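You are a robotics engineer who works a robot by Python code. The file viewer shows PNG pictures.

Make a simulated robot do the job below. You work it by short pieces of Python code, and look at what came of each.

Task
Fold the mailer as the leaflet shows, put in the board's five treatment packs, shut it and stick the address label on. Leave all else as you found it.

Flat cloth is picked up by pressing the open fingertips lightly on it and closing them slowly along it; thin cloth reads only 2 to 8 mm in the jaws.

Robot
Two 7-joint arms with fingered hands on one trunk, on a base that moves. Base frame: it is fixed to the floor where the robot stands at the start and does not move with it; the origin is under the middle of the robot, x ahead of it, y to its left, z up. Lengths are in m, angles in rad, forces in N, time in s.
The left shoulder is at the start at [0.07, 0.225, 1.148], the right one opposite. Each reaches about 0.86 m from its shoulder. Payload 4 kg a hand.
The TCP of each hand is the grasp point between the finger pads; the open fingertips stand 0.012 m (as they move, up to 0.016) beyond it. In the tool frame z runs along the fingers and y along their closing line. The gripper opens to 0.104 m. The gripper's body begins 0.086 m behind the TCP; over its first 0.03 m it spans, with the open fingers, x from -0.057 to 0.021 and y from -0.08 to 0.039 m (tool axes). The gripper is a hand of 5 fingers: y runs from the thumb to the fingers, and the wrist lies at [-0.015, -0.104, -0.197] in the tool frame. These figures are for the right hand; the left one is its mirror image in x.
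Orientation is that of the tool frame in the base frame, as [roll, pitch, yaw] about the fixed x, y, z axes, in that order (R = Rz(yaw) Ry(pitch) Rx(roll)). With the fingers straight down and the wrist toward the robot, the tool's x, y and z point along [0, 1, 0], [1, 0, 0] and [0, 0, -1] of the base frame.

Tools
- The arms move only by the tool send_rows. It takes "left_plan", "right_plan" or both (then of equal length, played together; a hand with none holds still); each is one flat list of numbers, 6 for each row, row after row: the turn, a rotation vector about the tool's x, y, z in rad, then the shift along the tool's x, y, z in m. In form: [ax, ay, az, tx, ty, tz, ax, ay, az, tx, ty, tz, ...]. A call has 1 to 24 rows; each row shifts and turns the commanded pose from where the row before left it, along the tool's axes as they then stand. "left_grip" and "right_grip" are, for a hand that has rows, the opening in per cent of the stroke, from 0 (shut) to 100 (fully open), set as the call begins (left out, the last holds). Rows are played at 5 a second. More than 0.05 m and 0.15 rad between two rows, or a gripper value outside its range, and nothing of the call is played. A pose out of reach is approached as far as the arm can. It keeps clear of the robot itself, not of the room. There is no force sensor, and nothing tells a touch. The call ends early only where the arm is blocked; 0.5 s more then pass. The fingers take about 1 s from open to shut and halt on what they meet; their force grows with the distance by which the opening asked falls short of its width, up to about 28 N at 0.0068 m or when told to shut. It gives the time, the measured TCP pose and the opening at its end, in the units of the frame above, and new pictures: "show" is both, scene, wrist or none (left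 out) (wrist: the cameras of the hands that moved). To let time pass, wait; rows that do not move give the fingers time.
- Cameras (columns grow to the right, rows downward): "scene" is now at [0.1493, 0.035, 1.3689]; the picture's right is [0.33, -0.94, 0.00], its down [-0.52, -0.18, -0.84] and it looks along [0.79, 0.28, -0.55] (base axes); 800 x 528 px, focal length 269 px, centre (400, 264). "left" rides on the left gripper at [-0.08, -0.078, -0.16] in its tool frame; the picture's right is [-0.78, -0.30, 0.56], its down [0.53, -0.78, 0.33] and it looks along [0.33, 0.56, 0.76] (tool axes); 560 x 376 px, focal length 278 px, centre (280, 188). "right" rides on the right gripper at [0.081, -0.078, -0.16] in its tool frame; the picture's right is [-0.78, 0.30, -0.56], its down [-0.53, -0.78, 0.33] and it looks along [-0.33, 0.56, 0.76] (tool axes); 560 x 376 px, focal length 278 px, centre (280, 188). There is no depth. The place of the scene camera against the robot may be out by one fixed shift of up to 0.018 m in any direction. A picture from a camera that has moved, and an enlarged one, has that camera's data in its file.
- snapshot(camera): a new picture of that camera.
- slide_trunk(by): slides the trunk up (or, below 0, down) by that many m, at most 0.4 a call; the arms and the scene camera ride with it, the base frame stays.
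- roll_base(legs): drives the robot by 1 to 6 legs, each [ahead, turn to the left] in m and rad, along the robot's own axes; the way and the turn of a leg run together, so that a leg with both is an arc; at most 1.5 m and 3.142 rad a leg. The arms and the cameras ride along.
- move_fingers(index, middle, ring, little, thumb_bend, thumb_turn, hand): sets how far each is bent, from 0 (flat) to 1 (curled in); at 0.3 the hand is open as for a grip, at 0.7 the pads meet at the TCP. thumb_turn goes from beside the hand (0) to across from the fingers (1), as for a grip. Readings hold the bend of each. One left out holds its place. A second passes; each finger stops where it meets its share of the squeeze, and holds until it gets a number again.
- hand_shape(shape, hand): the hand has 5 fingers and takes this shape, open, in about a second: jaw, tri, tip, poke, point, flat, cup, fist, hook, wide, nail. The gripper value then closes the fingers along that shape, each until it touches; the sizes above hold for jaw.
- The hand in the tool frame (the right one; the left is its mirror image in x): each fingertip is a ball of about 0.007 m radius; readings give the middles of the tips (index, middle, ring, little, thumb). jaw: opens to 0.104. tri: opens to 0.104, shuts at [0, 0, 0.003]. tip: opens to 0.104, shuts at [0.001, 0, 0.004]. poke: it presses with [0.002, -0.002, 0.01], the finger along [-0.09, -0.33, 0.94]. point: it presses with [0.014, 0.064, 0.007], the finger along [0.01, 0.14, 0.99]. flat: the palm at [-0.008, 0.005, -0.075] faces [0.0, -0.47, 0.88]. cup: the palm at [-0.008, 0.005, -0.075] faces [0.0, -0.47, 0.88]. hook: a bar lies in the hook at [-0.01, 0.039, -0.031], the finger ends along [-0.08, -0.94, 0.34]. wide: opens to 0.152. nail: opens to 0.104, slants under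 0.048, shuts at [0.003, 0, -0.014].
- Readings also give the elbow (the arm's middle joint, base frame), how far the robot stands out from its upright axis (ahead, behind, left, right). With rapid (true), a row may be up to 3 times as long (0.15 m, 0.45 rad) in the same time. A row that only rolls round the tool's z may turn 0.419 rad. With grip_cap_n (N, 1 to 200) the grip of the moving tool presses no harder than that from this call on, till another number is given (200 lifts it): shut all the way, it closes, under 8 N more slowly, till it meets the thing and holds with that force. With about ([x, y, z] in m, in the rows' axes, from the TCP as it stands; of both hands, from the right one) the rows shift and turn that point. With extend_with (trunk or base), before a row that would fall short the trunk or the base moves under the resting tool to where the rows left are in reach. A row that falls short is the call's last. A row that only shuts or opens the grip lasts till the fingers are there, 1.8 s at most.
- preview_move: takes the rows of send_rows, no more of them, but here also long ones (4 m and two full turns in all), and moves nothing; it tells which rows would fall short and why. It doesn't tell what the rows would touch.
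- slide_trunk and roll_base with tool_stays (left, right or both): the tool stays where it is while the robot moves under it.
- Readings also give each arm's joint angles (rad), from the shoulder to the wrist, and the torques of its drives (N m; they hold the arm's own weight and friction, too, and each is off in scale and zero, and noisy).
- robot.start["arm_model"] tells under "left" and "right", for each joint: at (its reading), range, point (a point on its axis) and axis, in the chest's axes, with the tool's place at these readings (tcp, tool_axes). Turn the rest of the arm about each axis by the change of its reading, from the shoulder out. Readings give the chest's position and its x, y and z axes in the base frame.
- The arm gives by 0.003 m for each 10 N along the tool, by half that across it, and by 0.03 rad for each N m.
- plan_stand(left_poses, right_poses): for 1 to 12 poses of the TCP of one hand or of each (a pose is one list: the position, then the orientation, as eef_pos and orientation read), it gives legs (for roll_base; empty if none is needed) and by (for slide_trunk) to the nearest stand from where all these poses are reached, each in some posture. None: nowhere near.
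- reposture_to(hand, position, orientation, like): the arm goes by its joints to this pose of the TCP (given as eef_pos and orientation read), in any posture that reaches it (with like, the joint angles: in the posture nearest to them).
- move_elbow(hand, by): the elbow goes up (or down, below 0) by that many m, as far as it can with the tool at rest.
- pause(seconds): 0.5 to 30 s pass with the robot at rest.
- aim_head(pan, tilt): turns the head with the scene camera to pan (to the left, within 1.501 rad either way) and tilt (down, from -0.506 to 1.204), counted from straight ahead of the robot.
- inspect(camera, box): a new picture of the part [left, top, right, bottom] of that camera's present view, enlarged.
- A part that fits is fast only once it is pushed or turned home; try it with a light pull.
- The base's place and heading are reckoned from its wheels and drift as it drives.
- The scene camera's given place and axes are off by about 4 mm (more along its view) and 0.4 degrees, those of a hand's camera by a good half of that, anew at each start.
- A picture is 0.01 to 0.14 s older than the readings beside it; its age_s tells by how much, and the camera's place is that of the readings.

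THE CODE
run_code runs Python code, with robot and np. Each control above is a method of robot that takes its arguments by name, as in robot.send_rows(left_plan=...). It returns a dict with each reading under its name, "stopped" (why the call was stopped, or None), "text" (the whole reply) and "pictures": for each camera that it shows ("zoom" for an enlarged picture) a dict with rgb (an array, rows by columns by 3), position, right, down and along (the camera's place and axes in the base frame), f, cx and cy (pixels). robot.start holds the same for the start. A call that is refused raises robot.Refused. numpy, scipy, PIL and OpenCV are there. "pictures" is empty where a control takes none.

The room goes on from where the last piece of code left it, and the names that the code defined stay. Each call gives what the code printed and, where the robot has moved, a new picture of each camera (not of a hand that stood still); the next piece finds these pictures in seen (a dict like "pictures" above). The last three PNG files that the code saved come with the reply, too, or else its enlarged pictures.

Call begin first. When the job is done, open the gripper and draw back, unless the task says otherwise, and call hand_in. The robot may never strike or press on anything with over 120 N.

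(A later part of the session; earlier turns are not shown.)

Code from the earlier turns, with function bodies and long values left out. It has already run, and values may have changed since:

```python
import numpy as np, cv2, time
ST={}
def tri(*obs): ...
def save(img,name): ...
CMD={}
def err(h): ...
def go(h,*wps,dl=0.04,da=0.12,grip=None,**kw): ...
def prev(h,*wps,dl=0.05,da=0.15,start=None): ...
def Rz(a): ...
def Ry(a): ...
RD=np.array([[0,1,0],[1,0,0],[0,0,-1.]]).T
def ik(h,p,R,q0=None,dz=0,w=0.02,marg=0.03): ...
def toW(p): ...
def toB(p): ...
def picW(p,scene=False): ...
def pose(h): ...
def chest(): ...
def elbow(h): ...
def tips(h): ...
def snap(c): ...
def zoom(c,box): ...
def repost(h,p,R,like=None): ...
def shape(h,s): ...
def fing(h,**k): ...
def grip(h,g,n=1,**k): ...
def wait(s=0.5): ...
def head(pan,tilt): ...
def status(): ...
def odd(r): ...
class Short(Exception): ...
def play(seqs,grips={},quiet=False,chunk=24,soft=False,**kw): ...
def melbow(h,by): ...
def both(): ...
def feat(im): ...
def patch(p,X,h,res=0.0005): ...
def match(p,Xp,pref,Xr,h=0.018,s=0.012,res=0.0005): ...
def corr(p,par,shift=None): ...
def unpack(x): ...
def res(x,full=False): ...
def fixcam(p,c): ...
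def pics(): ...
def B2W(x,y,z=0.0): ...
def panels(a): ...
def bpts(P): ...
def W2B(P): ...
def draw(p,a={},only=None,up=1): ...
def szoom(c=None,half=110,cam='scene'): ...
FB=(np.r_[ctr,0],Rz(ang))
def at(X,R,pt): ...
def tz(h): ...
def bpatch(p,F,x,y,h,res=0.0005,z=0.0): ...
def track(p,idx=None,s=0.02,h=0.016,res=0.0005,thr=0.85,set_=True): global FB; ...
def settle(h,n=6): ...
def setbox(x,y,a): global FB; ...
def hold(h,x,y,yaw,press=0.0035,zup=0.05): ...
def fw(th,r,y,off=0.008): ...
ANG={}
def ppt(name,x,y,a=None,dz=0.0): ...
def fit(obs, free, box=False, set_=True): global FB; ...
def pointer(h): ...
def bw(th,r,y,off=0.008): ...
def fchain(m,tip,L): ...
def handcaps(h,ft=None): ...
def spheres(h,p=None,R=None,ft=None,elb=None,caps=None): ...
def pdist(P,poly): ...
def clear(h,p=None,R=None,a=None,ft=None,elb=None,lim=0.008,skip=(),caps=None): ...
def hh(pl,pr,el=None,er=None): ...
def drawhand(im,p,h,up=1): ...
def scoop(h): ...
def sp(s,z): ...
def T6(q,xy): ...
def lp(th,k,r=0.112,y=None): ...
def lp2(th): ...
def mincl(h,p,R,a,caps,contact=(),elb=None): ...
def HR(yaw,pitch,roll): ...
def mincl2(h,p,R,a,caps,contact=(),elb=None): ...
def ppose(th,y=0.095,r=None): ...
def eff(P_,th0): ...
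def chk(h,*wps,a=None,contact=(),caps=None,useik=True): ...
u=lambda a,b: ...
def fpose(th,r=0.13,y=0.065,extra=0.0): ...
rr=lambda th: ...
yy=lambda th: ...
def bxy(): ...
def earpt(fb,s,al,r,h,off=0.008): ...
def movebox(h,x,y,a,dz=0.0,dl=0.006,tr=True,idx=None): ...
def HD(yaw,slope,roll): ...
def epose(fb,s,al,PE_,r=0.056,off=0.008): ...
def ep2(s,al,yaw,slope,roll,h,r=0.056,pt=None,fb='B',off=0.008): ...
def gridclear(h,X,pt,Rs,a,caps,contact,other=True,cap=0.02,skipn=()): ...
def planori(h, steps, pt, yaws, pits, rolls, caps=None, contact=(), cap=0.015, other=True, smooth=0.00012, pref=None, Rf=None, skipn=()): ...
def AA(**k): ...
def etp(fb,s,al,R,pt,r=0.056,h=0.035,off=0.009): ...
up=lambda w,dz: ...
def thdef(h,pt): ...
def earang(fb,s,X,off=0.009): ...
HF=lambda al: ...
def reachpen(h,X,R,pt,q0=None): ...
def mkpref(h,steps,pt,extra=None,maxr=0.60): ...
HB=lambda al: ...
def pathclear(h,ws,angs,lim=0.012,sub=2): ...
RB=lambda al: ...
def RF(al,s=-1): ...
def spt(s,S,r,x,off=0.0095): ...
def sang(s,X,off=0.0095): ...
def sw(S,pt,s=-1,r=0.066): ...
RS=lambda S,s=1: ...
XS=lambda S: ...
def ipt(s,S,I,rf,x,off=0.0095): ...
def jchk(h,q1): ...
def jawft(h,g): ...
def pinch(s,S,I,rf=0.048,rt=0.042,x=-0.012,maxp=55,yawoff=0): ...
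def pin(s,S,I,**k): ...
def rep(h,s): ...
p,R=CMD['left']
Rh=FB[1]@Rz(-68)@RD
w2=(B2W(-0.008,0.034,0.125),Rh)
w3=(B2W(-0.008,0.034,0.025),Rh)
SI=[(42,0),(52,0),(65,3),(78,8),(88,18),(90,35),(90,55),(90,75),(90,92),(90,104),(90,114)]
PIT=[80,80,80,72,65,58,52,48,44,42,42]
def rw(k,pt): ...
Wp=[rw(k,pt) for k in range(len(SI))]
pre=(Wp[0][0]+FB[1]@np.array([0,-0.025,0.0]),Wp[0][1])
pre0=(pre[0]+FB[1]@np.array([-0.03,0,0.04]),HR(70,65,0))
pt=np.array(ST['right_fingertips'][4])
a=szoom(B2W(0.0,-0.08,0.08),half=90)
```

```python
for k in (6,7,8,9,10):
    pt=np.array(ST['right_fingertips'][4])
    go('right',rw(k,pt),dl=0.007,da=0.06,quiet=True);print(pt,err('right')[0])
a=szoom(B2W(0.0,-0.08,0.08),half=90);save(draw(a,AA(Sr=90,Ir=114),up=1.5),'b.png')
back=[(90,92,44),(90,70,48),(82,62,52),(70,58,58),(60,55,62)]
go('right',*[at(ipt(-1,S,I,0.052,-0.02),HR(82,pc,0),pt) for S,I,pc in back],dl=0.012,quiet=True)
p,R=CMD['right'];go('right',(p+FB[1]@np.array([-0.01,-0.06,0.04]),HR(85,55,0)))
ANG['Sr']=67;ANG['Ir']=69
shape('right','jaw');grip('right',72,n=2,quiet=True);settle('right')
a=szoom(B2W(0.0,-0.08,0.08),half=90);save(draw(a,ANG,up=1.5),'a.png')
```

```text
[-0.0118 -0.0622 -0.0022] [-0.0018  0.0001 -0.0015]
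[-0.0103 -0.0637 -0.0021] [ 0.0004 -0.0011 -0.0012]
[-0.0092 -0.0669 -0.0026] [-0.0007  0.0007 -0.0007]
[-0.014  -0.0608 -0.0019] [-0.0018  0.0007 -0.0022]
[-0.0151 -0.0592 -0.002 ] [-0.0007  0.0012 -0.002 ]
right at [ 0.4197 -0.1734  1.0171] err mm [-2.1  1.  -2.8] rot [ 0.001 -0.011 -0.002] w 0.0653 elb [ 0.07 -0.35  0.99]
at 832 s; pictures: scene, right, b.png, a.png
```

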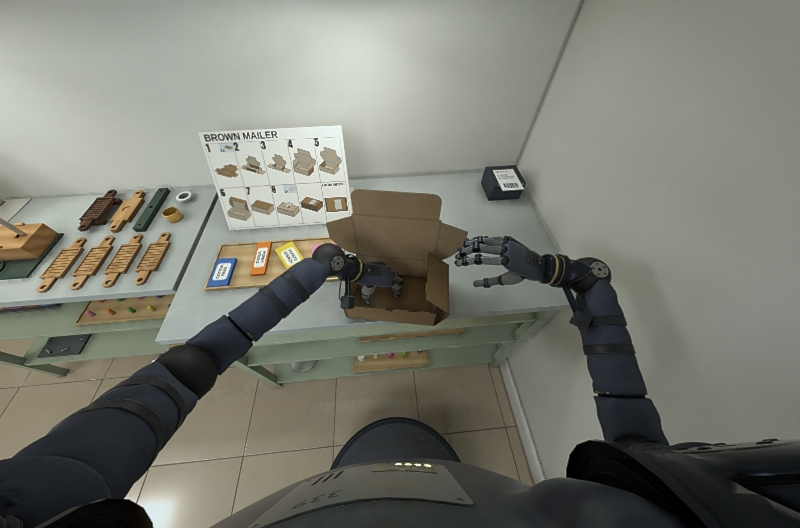

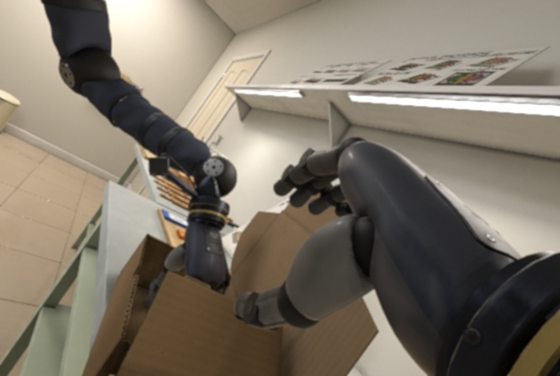

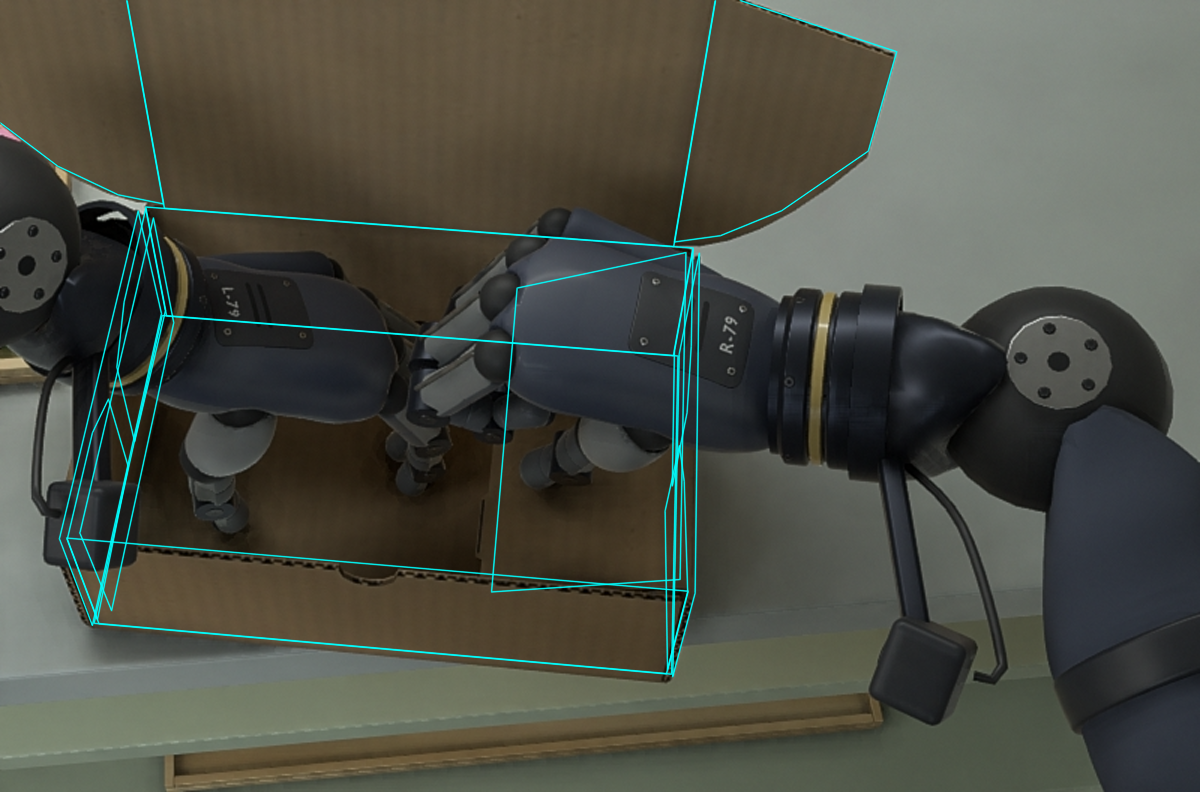

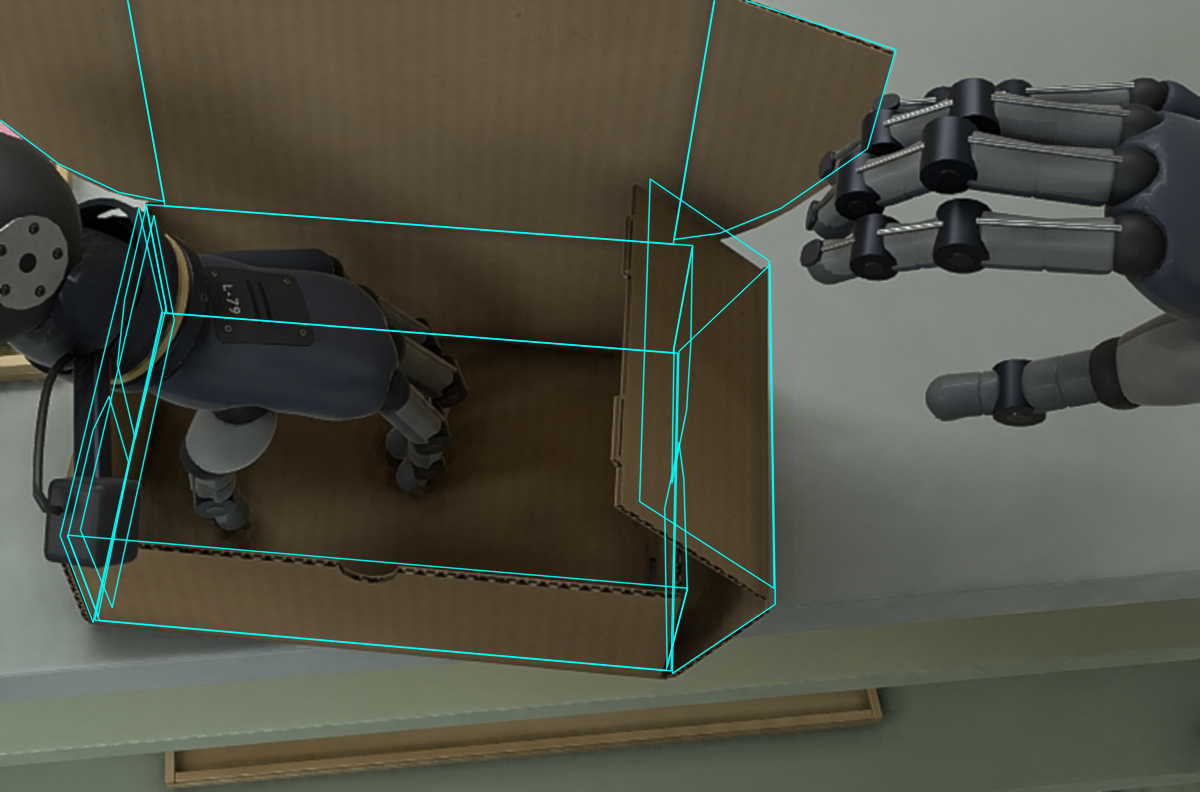

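```python
setbox(0.4928,-0.0146,-10.9);ANG['Sr']=68;ANG['Ir']=73
def pinR(S,I):
    w,g,pc=pin(-1,S,I);return (w[0]+FB[1]@np.array([0,-0.001,0]),w[1]),g
w,g=pinR(60,64)
SQ=[(68,73),(79,76),(90,82),(90,96),(90,110),(90,125),(90,140),(90,152),(90,160)]
print(prev('right',w,*[pinR(*k)[0] for k in SQ])['text'][-200:])
pre=(w[0]+FB[1]@np.array([0,-0.02,0.01]),w[1])
if chk('right',pre,w)>0.005:
    go('right',pre,dl=0.03,quiet=True);go('right',w,dl=0.012,quiet=True)
    for S,I in SQ[:5]:
        w,g=pinR(S,I);go('right',w,dl=0.006,da=0.05,grip=g,quiet=True);print(S,I,round(g),end=' ');rep('right',-1)
    a=szoom(B2W(0.0,-0.08,0.06),half=80);save(draw(a,AA(Sr=90,Ir=110),up=1.5),'a.png')
```

```text
every row is in reach
right fingertips at the last pose, as now bent (base frame): [[0.71, 0.351, 0.844], [0.726, 0.356, 0.844], [0.741, 0.362, 0.848], [0.756, 0.368, 0.862], [0.747, 0.269, 0.835]]
chk right min clear 20.7 mm idx3/Ir step 12 / 13 ik 0.000 elb y -0.35 z 0.99 q [ 0.17  0.39  0.06  1.18  1.98 -1.59 -1.74]
68 73 68 tips y,z mm [(114, 113), (114, 115), (116, 119), (126, 126), (165, 44)] w 0.0712 err [-1.3  0.7 -1.4]
79 76 67 tips y,z mm [(90, 108), (90, 109), (92, 112), (102, 121), (141, 39)] w 0.0702 err [-1.3  0.7 -1.8]
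90 82 65 tips y,z mm [(69, 97), (68, 97), (70, 101), (78, 110), (129, 41)] w 0.0683 err [-0.8  0.  -1.3]
90 96 60 tips y,z mm [(69, 82), (68, 82), (73, 85), (80, 95), (127, 43)] w 0.0568 err [-1.8 -1.  -1.6]
90 110 54 tips y,z mm [(66, 71), (65, 73), (70, 76), (74, 86), (128, 41)] w 0.0564 err [-0.7  0.3 -1.3]
at 840 s; pictures: scene, right, a.png
```

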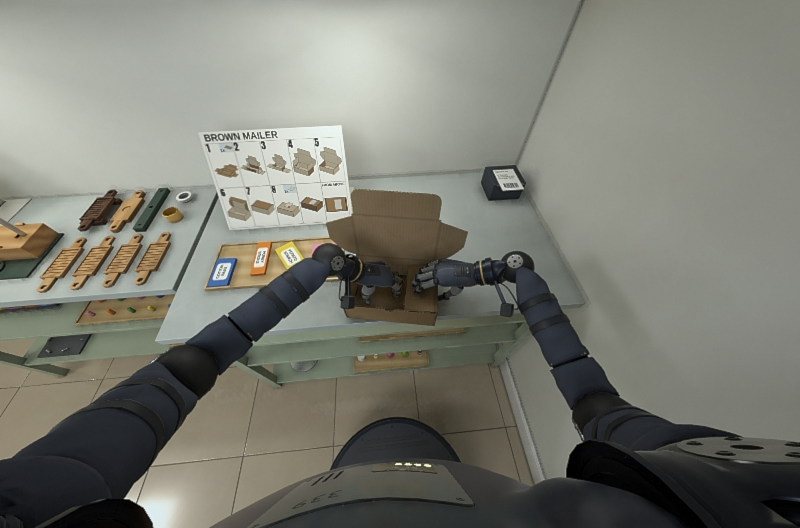

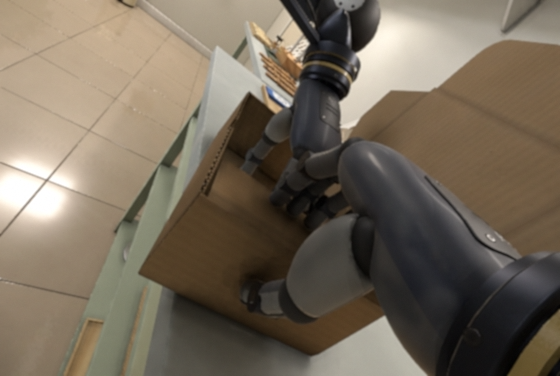

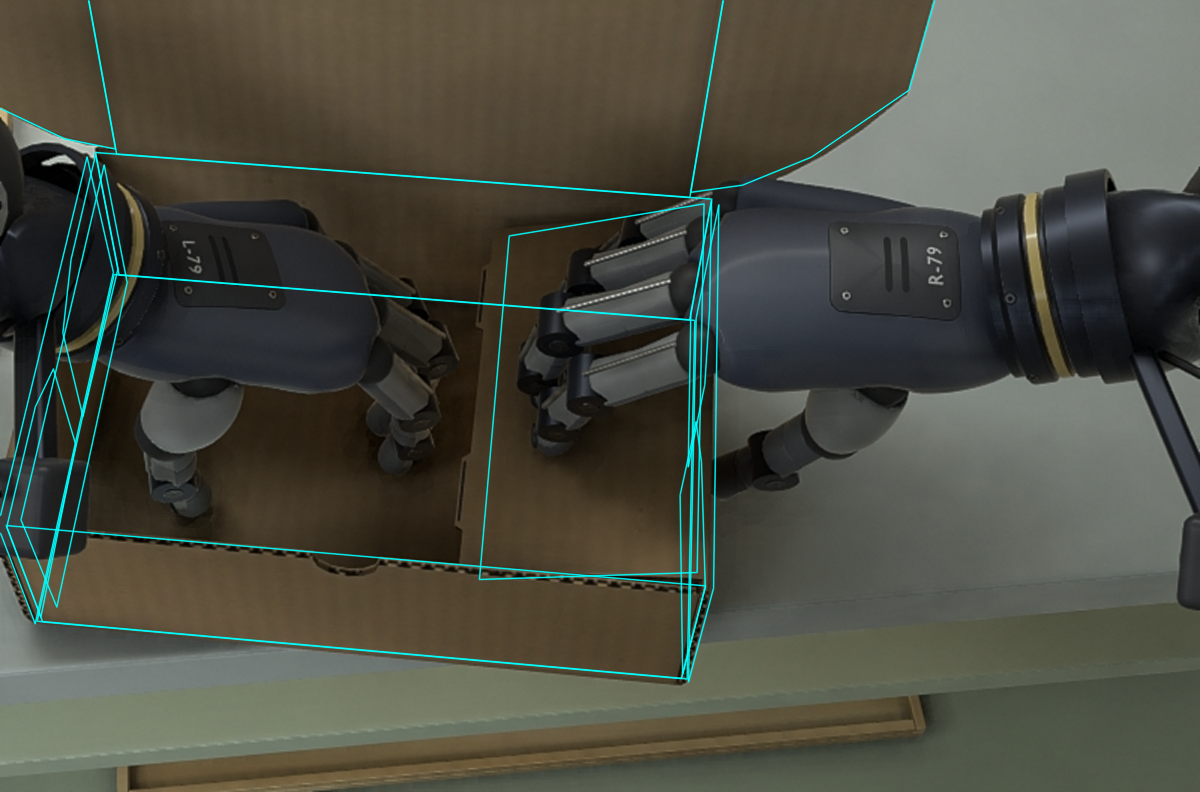

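```python
for S,I in SQ[5:]:
    w,g=pinR(S,I);go('right',w,dl=0.005,da=0.04,grip=g,quiet=True);print(S,I,round(g),end=' ');rep('right',-1)
Rp=HR(90,4,0)
go('right',(B2W(-0.012,-0.104,0.040),Rp),dl=0.004,da=0.04,grip=34,quiet=True);rep('right',-1)
go('right',(B2W(-0.012,-0.103,0.018),Rp),dl=0.005,grip=38,quiet=True);rep('right',-1)
go('right',(B2W(-0.012,-0.111,0.018),Rp),dl=0.002,grip=0,grip_cap_n=200,quiet=True);grip('right',0,n=3,quiet=True);rep('right',-1)
z=zoom('left',[200,30,380,150]);save(z['rgb'],'b.png')
a=szoom(B2W(0.0,-0.10,0.04),half=55);save(np.clip(a['rgb']*1.5,0,255),'a.png')
```

```text
90 125 47 tips y,z mm [(71, 59), (72, 60), (76, 62), (79, 76), (127, 41)] w 0.0448 err [-2.5 -0.8 -0.3]
90 140 39 tips y,z mm [(77, 48), (76, 48), (79, 52), (81, 64), (127, 38)] w 0.0379 err [-1.  -0.5 -0.9]
90 152 31 tips y,z mm [(85, 43), (84, 43), (85, 47), (87, 59), (127, 37)] w 0.0321 err [-0.6 -1.  -0.3]
90 160 25 tips y,z mm [(93, 40), (91, 40), (93, 44), (93, 55), (127, 37)] w 0.0256 err [-1.6 -2.1  0.3]
tips y,z mm [(80, 35), (80, 38), (80, 41), (82, 52), (127, 33)] w 0.0331 err [-1.1  1.  -1.4]
tips y,z mm [(74, 15), (74, 16), (74, 19), (73, 32), (129, 11)] w 0.0409 err [-0.2  2.  -1.2]
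tips y,z mm [(102, 12), (101, 12), (101, 16), (101, 28), (121, 11)] w 0.0146 err [-0.2 -3.  -4.8]
at 850 s; pictures: scene, right, b.png, a.png
```

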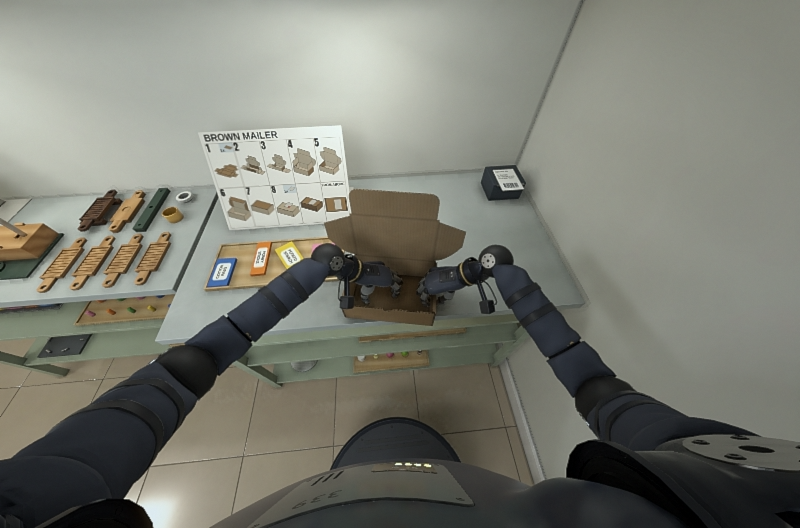

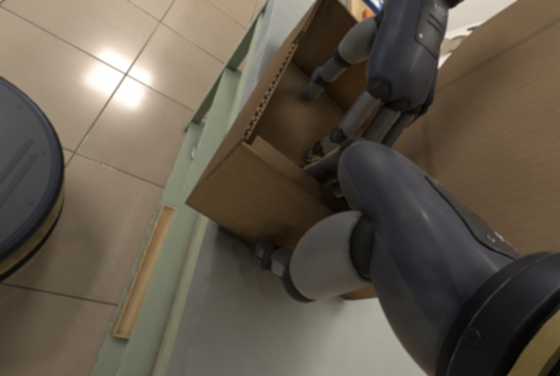

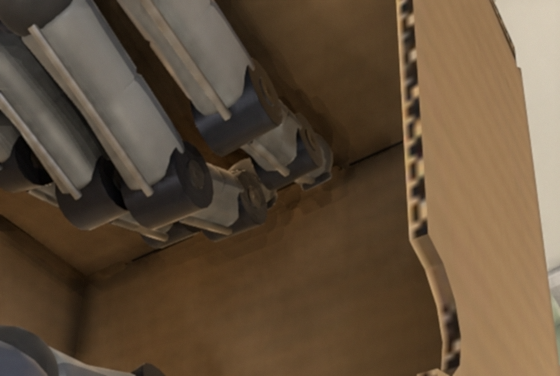

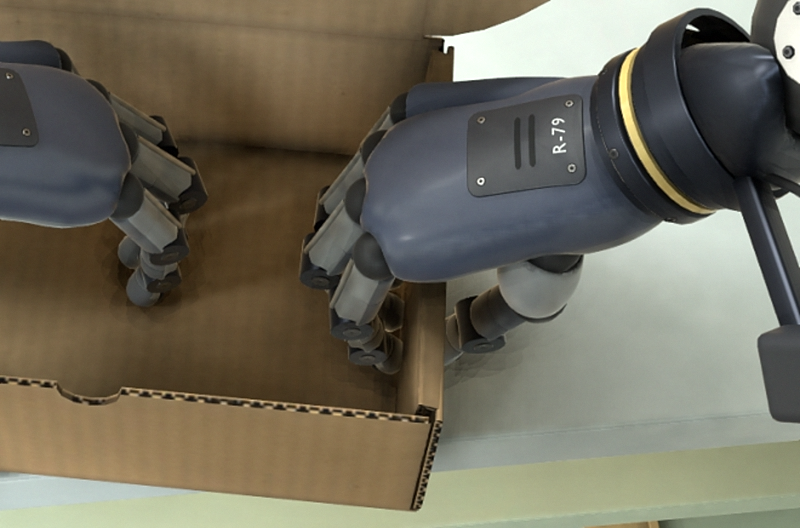

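```python
grip('right',30,n=3,quiet=True);rep('right',-1)
go('right',(B2W(-0.012,-0.112,0.019),Rp),dl=0.002,quiet=True);grip('right',0,n=4,quiet=True);rep('right',-1)
grip('right',42,n=3,quiet=True);settle('right')
ANG['Sr']=90;ANG['Ir']=180
p,R=CMD['right'];go('right',(p+[0,0,0.10],R),dl=0.02,quiet=True)
w=(B2W(-0.03,-0.2,0.15),HR(70,25,0));chk('right',w);go('right',w)
sa=szoom(B2W(0.0,-0.10,0.04),half=48);save(draw(dict(sa,rgb=np.clip(sa['rgb']*1.6,0,255).astype(np.uint8)),ANG,up=1.5),'a.png')
z=zoom('left',[190,20,370,140]);save(cv2.resize(np.clip(z['rgb']*1.3,0,255).astype(np.uint8),None,fx=2,fy=2,interpolation=cv2.INTER_CUBIC),'b.png')
```

```text
tips y,z mm [(86, 13), (87, 13), (87, 17), (85, 31), (132, 11)] w 0.0315 err [ 0.8  1.4 -2.9]
tips y,z mm [(102, 15), (100, 13), (101, 17), (102, 30), (120, 13)] w 0.0036 err [-0.3  2.  -2.4]
chk right min clear 40.7 mm mid3/Ir step 0 / 8 ik 0.000 elb y -0.38 z 1.00 q [-0.1   0.54  0.18  1.97  1.46 -1.25 -0.97]
right at [ 0.4247 -0.2042  0.9515] err mm [-0.9  1.1 -2.7] rot [ 0.001 -0.012  0.006] w 0.0432 elb [ 0.04 -0.39  1.01]
at 859 s; pictures: scene, right, a.png, b.png
```

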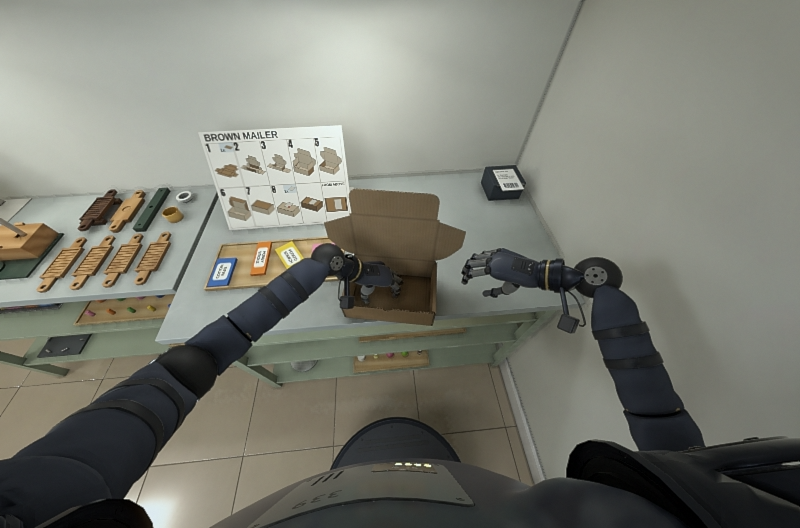

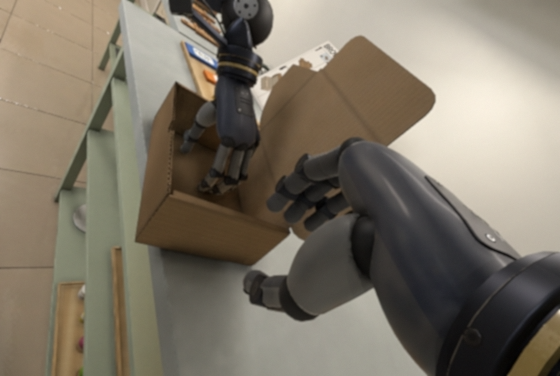

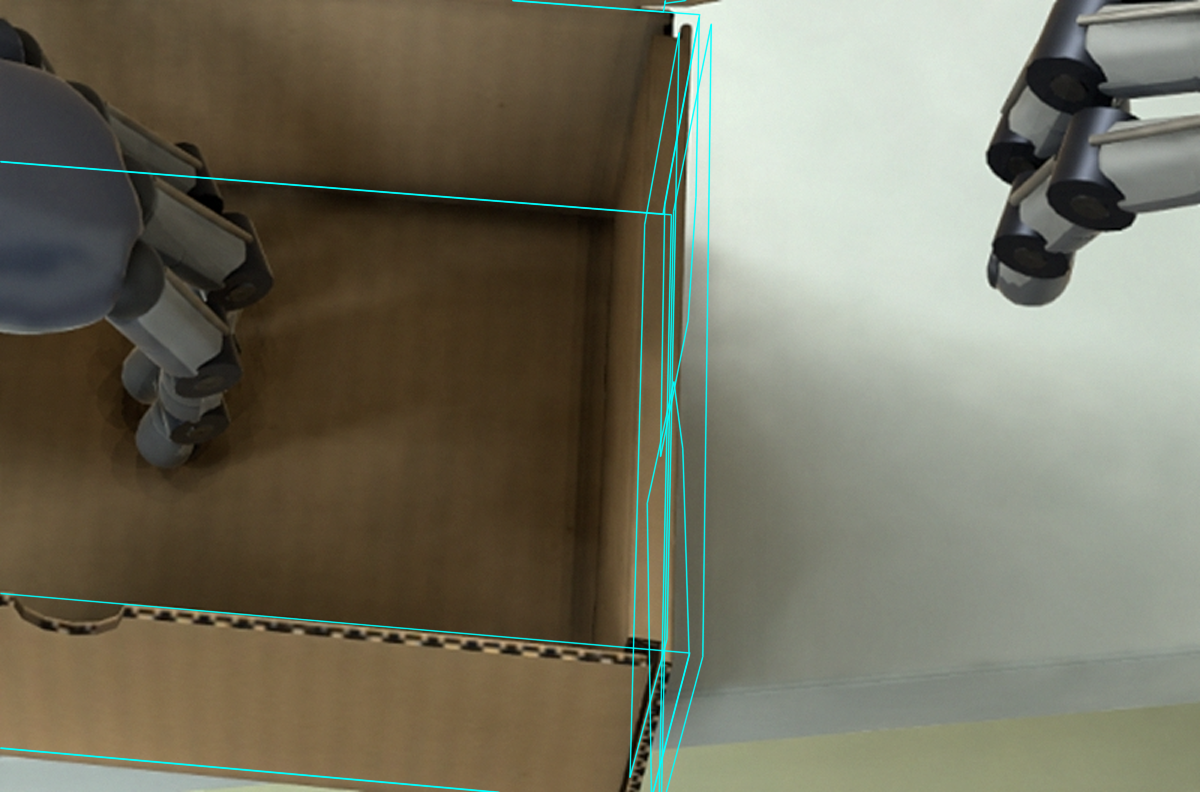

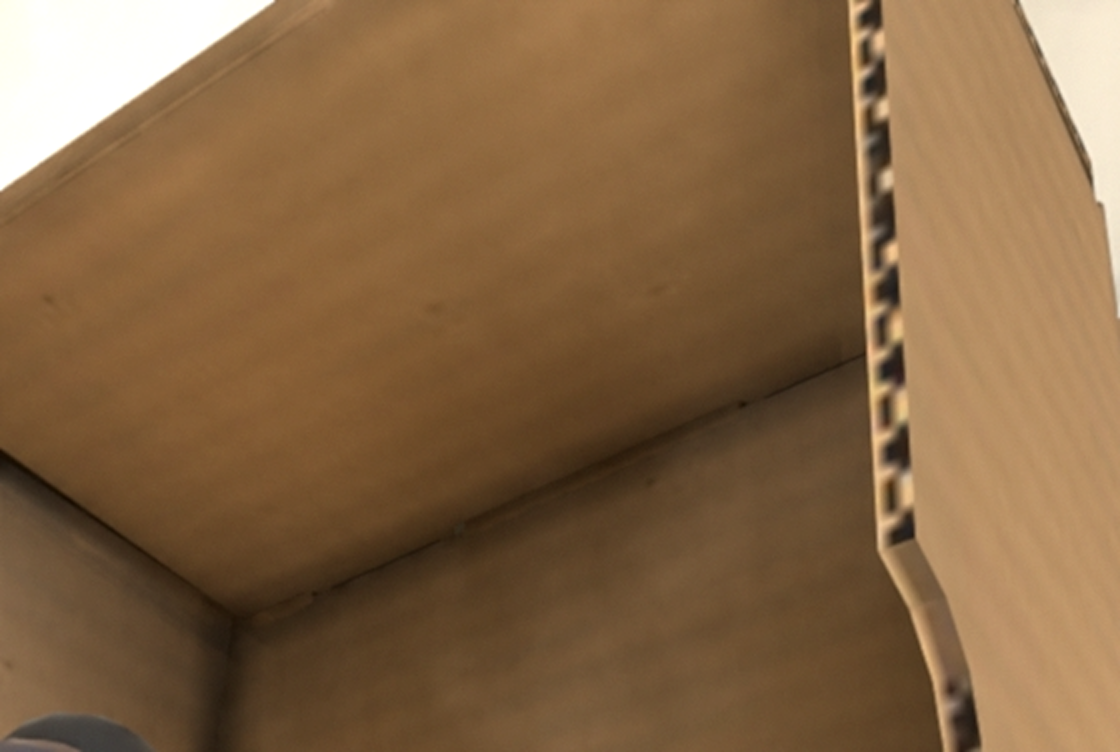

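```python
p,R=CMD['left']
go('left',(p+[0,0,0.014],R),dl=0.006,quiet=True);go('left',(p+[-0.005,0,0.125],R),dl=0.03,quiet=True)
w=(np.array([0.40,0.20,0.99]),Rz(-40)@Ry(-10)@RD);chk('left',w);go('left',w)
w=(np.array([0.42,0.36,0.96]),Rz(-10)@Ry(-10)@RD);chk('left',w);go('left',w)
a=szoom(B2W(0.0,0.0,0.06),half=120);save(draw(a,ANG,up=1.5),'a.png')
pk=szoom(np.array([0.65,0.32,0.82]),half=80);save(cv2.resize(pk['rgb'],None,fx=1.5,fy=1.5,interpolation=cv2.INTER_CUBIC),'b.png')
```

```text
chk left min clear 37.7 mm lit3/L step 0 / 18 ik 0.000 elb y 0.37 z 1.06 q [ 0.16  1.06 -0.46  2.38  0.83 -0.96  0.27]
left at [0.4014 0.1993 0.9905] err mm [ 1.4 -0.7  0.5] rot [0.002 0.001 0.003] w 0.0671 elb [0.11 0.54 1.12]
chk left min clear 122.3 mm idx3/Sl step 0 / 14 ik 0.000 elb y 0.54 z 1.14 q [-0.49  1.25  0.09  2.25  0.59 -0.74  0.69]
left at [0.4194 0.3597 0.9597] err mm [-0.6 -0.3 -0.3] rot [-0.001  0.     0.002] w 0.0671 elb [0.04 0.57 1.2 ]
at 865 s; pictures: scene, left, a.png, b.png
```

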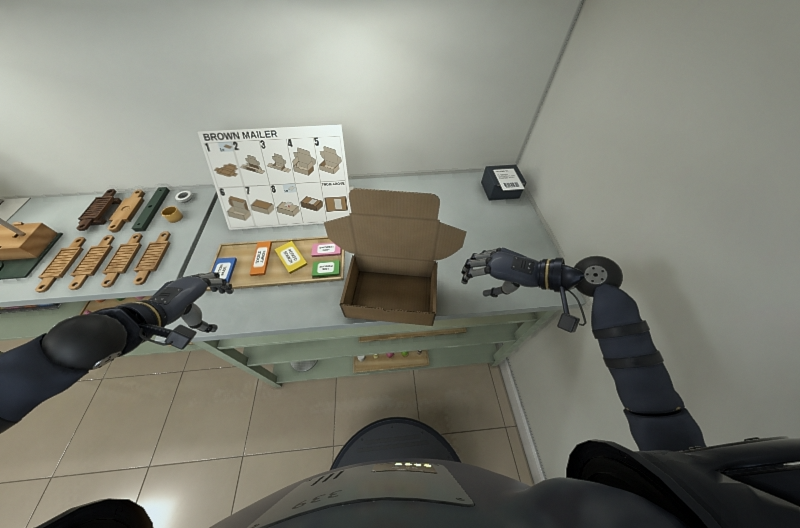

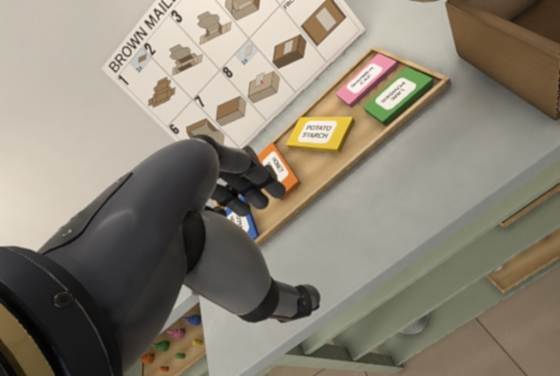

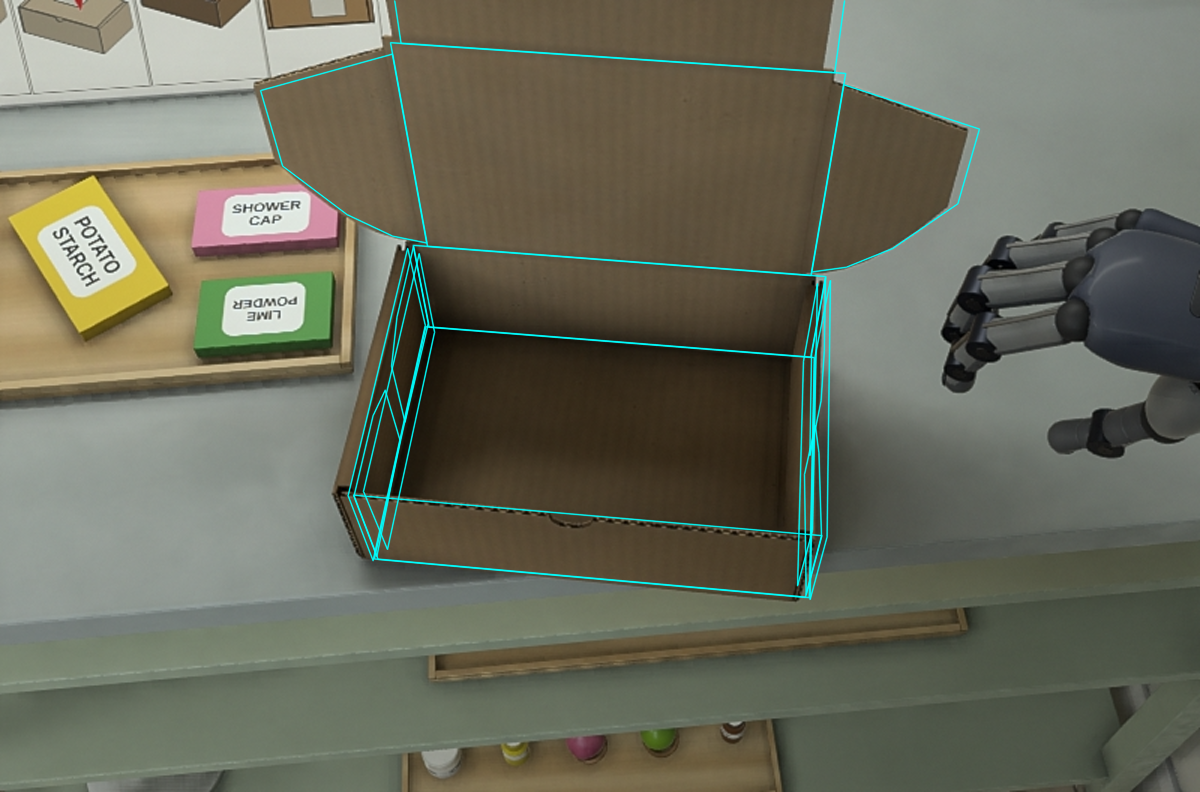

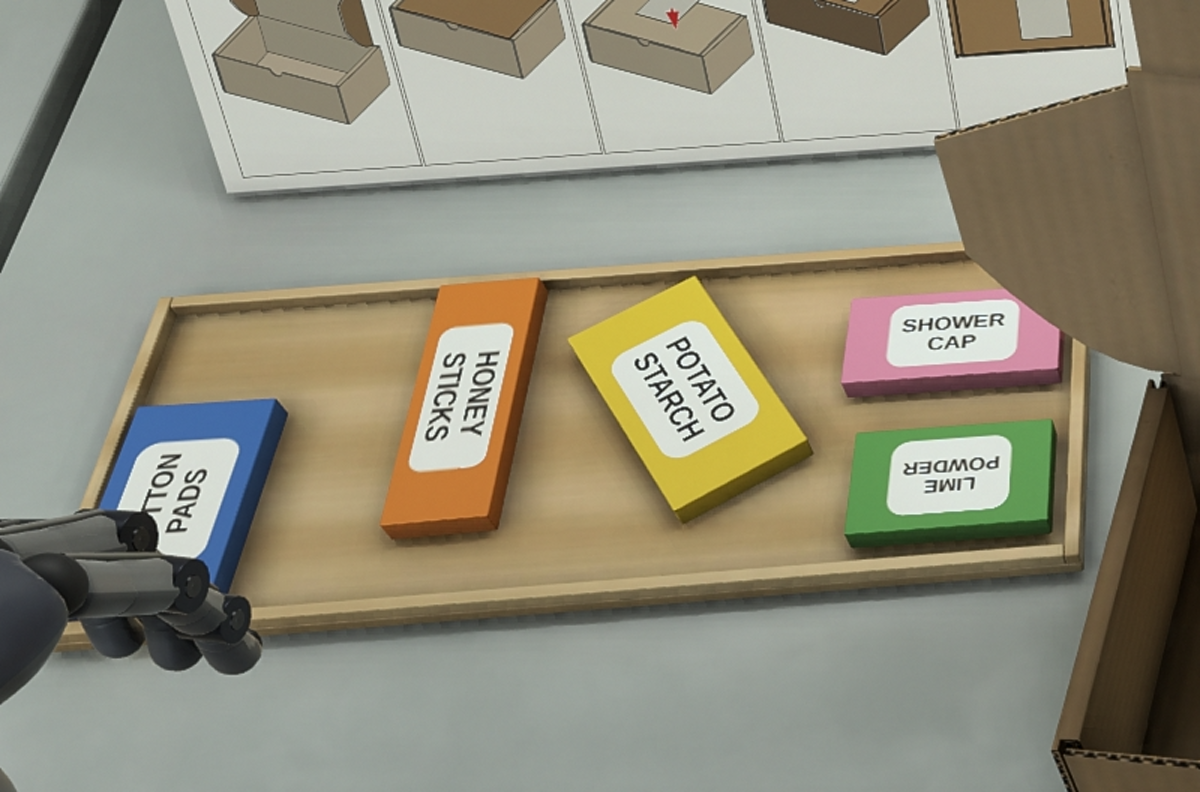

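```python
setbox(0.4945,-0.0085,-11.0)
w=(np.array([0.50,0.56,0.93]),Rz(-10)@Ry(-10)@RD);chk('left',w);go('left',w)
l1=szoom(np.array([0.64,0.44,0.82]),half=130,cam='left');save(cv2.resize(l1['rgb'],None,fx=2,fy=2,interpolation=cv2.INTER_CUBIC),'a.png')
l2=szoom(np.array([0.64,0.23,0.82]),half=70,cam='left');save(cv2.resize(l2['rgb'],None,fx=2,fy=2,interpolation=cv2.INTER_CUBIC),'b.png')
pk=szoom(np.array([0.65,0.32,0.82]),half=80);save(cv2.resize(pk['rgb'],None,fx=1.5,fy=1.5,interpolation=cv2.INTER_CUBIC),'c.png')
```

```text
chk left min clear 95.6 mm idx3/board step 18 / 19 ik 0.000 elb y 0.55 z 1.21 q [-0.94  2.02 -0.07  1.48  1.16  0.31  0.74]
left at [0.5    0.5599 0.9305] err mm [ 0.  -0.1  0.5] rot [-0.001  0.     0.002] w 0.0671 elb [0.12 0.57 1.29]
at 867 s; pictures: scene, left, a.png, b.png, c.png
```

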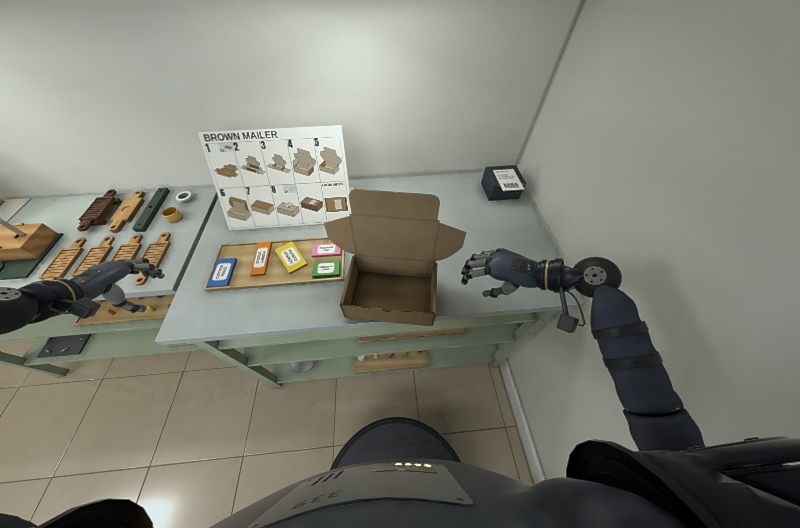

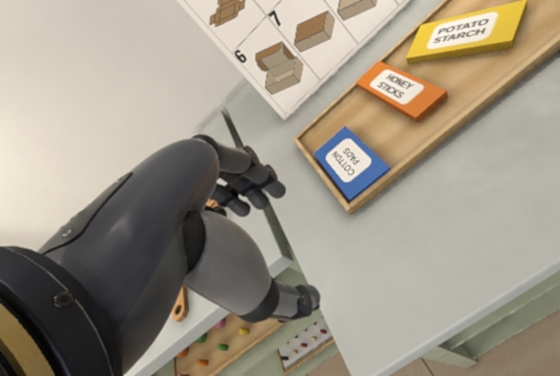

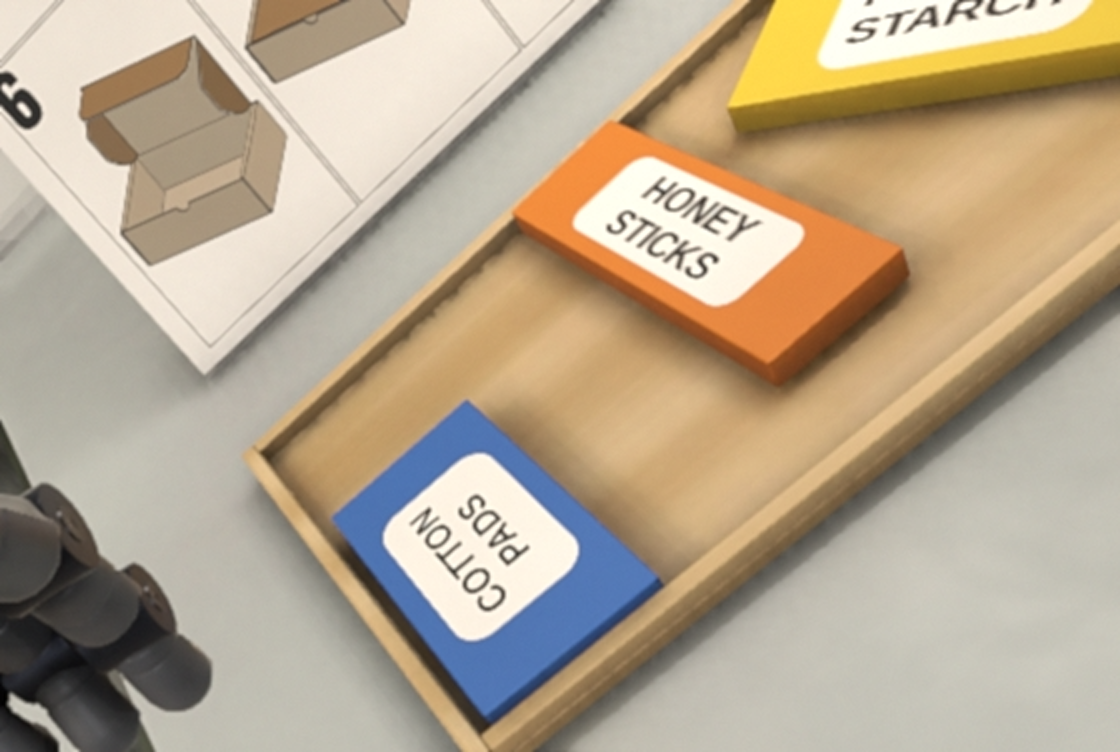

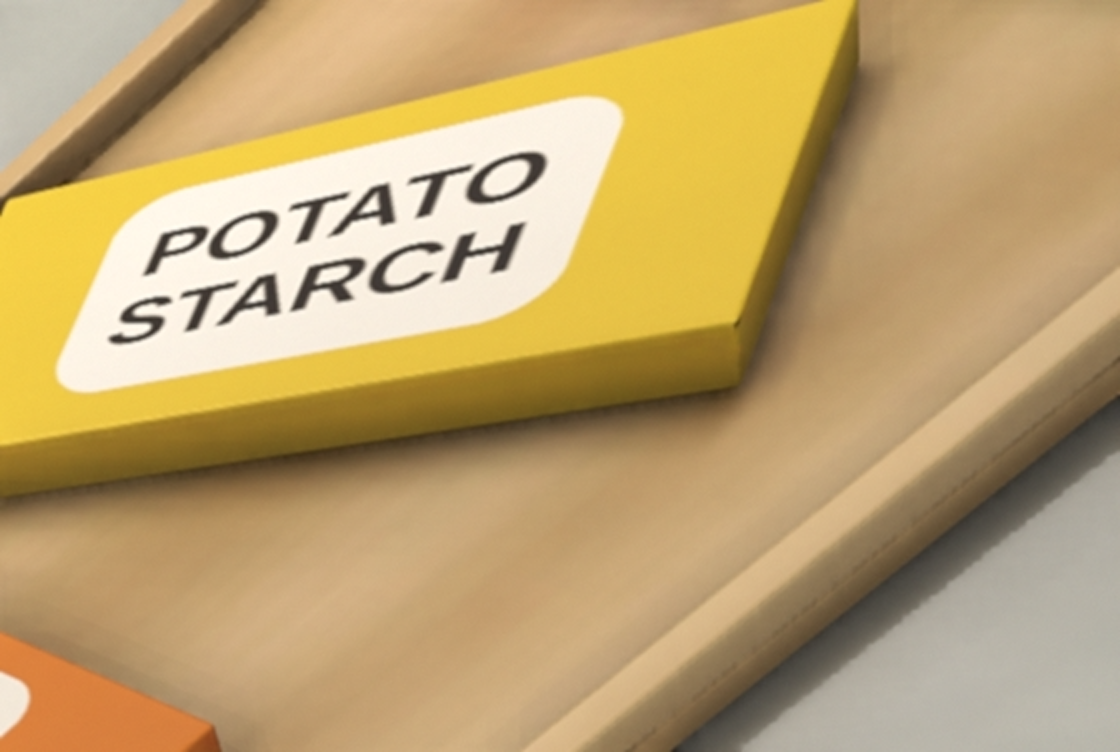

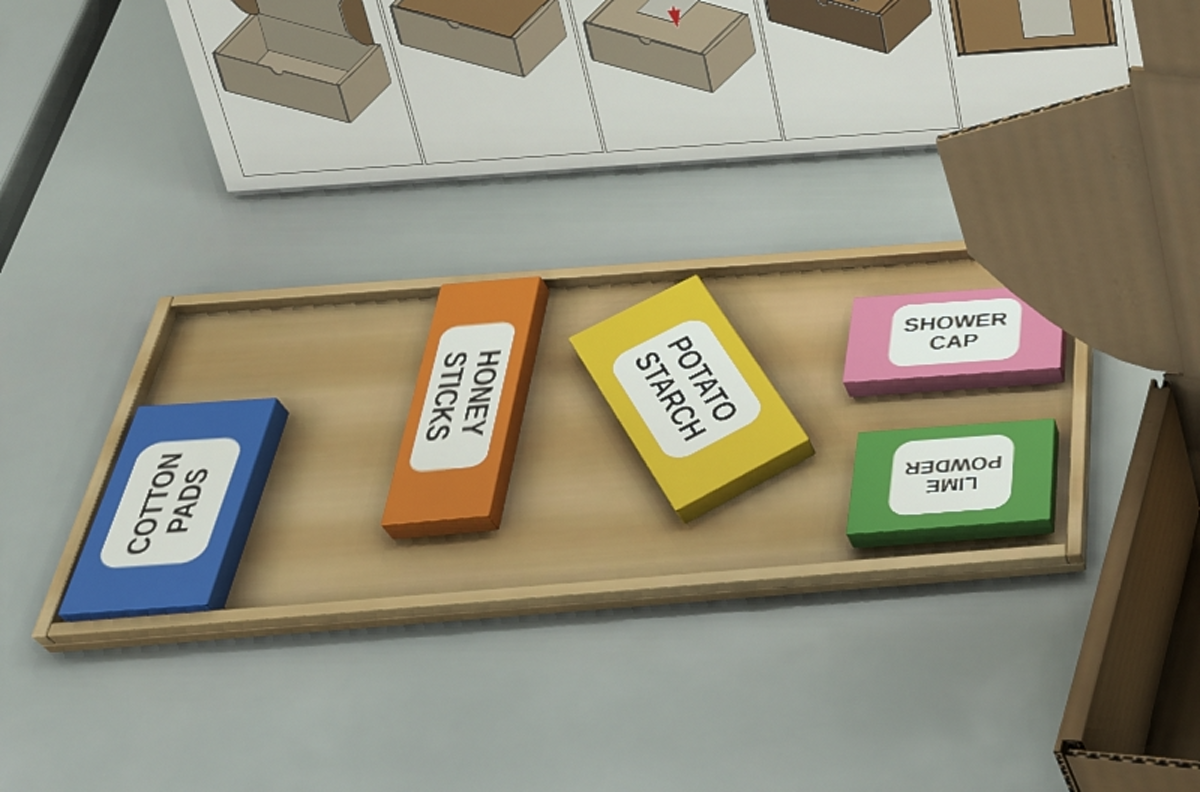

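```python
def T(a,b,pb=None): 
    X,r=tri((pk,*u(*a)),((l1 if pb is None else pb),b[0]/2,b[1]/2));return np.round(X*1000,1),r
for n,a,b,pb in (('or FL',(442,284),(513,213),None),('or FR',(541,276),(610,121),None),('or NR',(493,516),(903,249),None),('or NL',(382,526),(772,365),None),('or NLb',(389,539),(779,386),None),('or NRb',(499,529),(910,273),None),
  ('bl FL',(138,406),(332,519),None),('bl FR',(277,398),(467,400),None),('bl NR',(213,602),(657,578),None),('bl NL',(58,613),(487,715),None),
  ('ye L',(569,338),(727,107),None),('ye N',(679,510),(738,322),l2),('ye Nb',(684,522),(738,386),l2),('rim FL',(160,297),(246,455),None)):
    print(n,*T(a,b,pb))
```

```text
or FL [727.2 404.8 810.2] [0.0001, 0.0001]
or FR [727.8 363.5 810.2] [0.0001, 0.0001]
or NR [604.2 360.7 809.1] [0.0001, 0.0001]
or NL [602.4 402.5 810.1] [0.0005, 0.0005]
or NLb [601.8 403.2 802.2] [0.0002, 0.0002]
or NRb [603.3 361.3 801.2] [0.0001, 0.0001]
bl FL [673.5 516.3 809. ] [0.0001, 0.0001]
bl FR [672.  460.2 809.6] [0.0001, 0.0001]
bl NR [575.2 461.4 806.8] [0.0005, 0.0005]
bl NL [573.7 516.9 809.7] [0.0006, 0.0006]
ye L [691.3 345.2 811.2] [0.0001, 0.0001]
ye N [598.6 287.1 810.8] [0.0003, 0.0003]
ye Nb [598.5 288.1 801.6] [0.0007, 0.0007]
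rim FL [734.9 526.2 806.1] [0.0002, 0.0002]
at 867 s; pictures: none, as the robot has not moved
```

```python
w=(np.array([0.42,0.33,0.98]),Rz(-30)@Ry(-10)@RD);go('left',w,quiet=True)
shape('right','tri');grip('right',42,n=2,quiet=True);settle('right')
Rp=HR(90,0,0)
w2=(B2W(-0.005,-0.112,0.125),Rp);w3=(B2W(-0.005,-0.112,0.063),Rp)
if chk('right',w2,w3)>0.004:
    go('right',w2,quiet=True);go('right',w3,dl=0.015,quiet=True)
    grip('right',0,n=4,quiet=True,grip_cap_n=16);rep('right',-1)
    movebox('right',0.503,-0.080,0.0,dl=0.008,tr=False)
    grip('right',42,n=3,quiet=True,grip_cap_n=200);settle('right')
    p,R=CMD['right'];go('right',(p+[0,0,0.06],R),dl=0.02)
    a=szoom(B2W(0.0,0.0,0.06),half=130);save(draw(a,ANG,up=1.5),'a.png')
```

```text
chk right min clear 15.1 mm rng2/Ir step 14 / 15 ik 0.000 elb y -0.39 z 1.01 q [ 0.36  0.46 -0.42  1.66  1.09 -1.41 -0.93]
tips y,z mm [(106, 59), (106, 59), (118, 125), (118, 130), (125, 60)] w 0.0062 err [-1.1  0.5 -1.1]
right at [ 0.4977 -0.1907  0.866 ] err mm [-0.3  1.3 -1.2] rot [-0.001 -0.005  0.004] w 0.007 elb [ 0.21 -0.37  1.05]
right at [ 0.4981 -0.1911  0.9265] err mm [ 0.1  0.9 -0.7] rot [-0.001 -0.005  0.004] w 0.0437 elb [ 0.22 -0.38  1.06]
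at 886 s; pictures: scene, right, left, a.png
```

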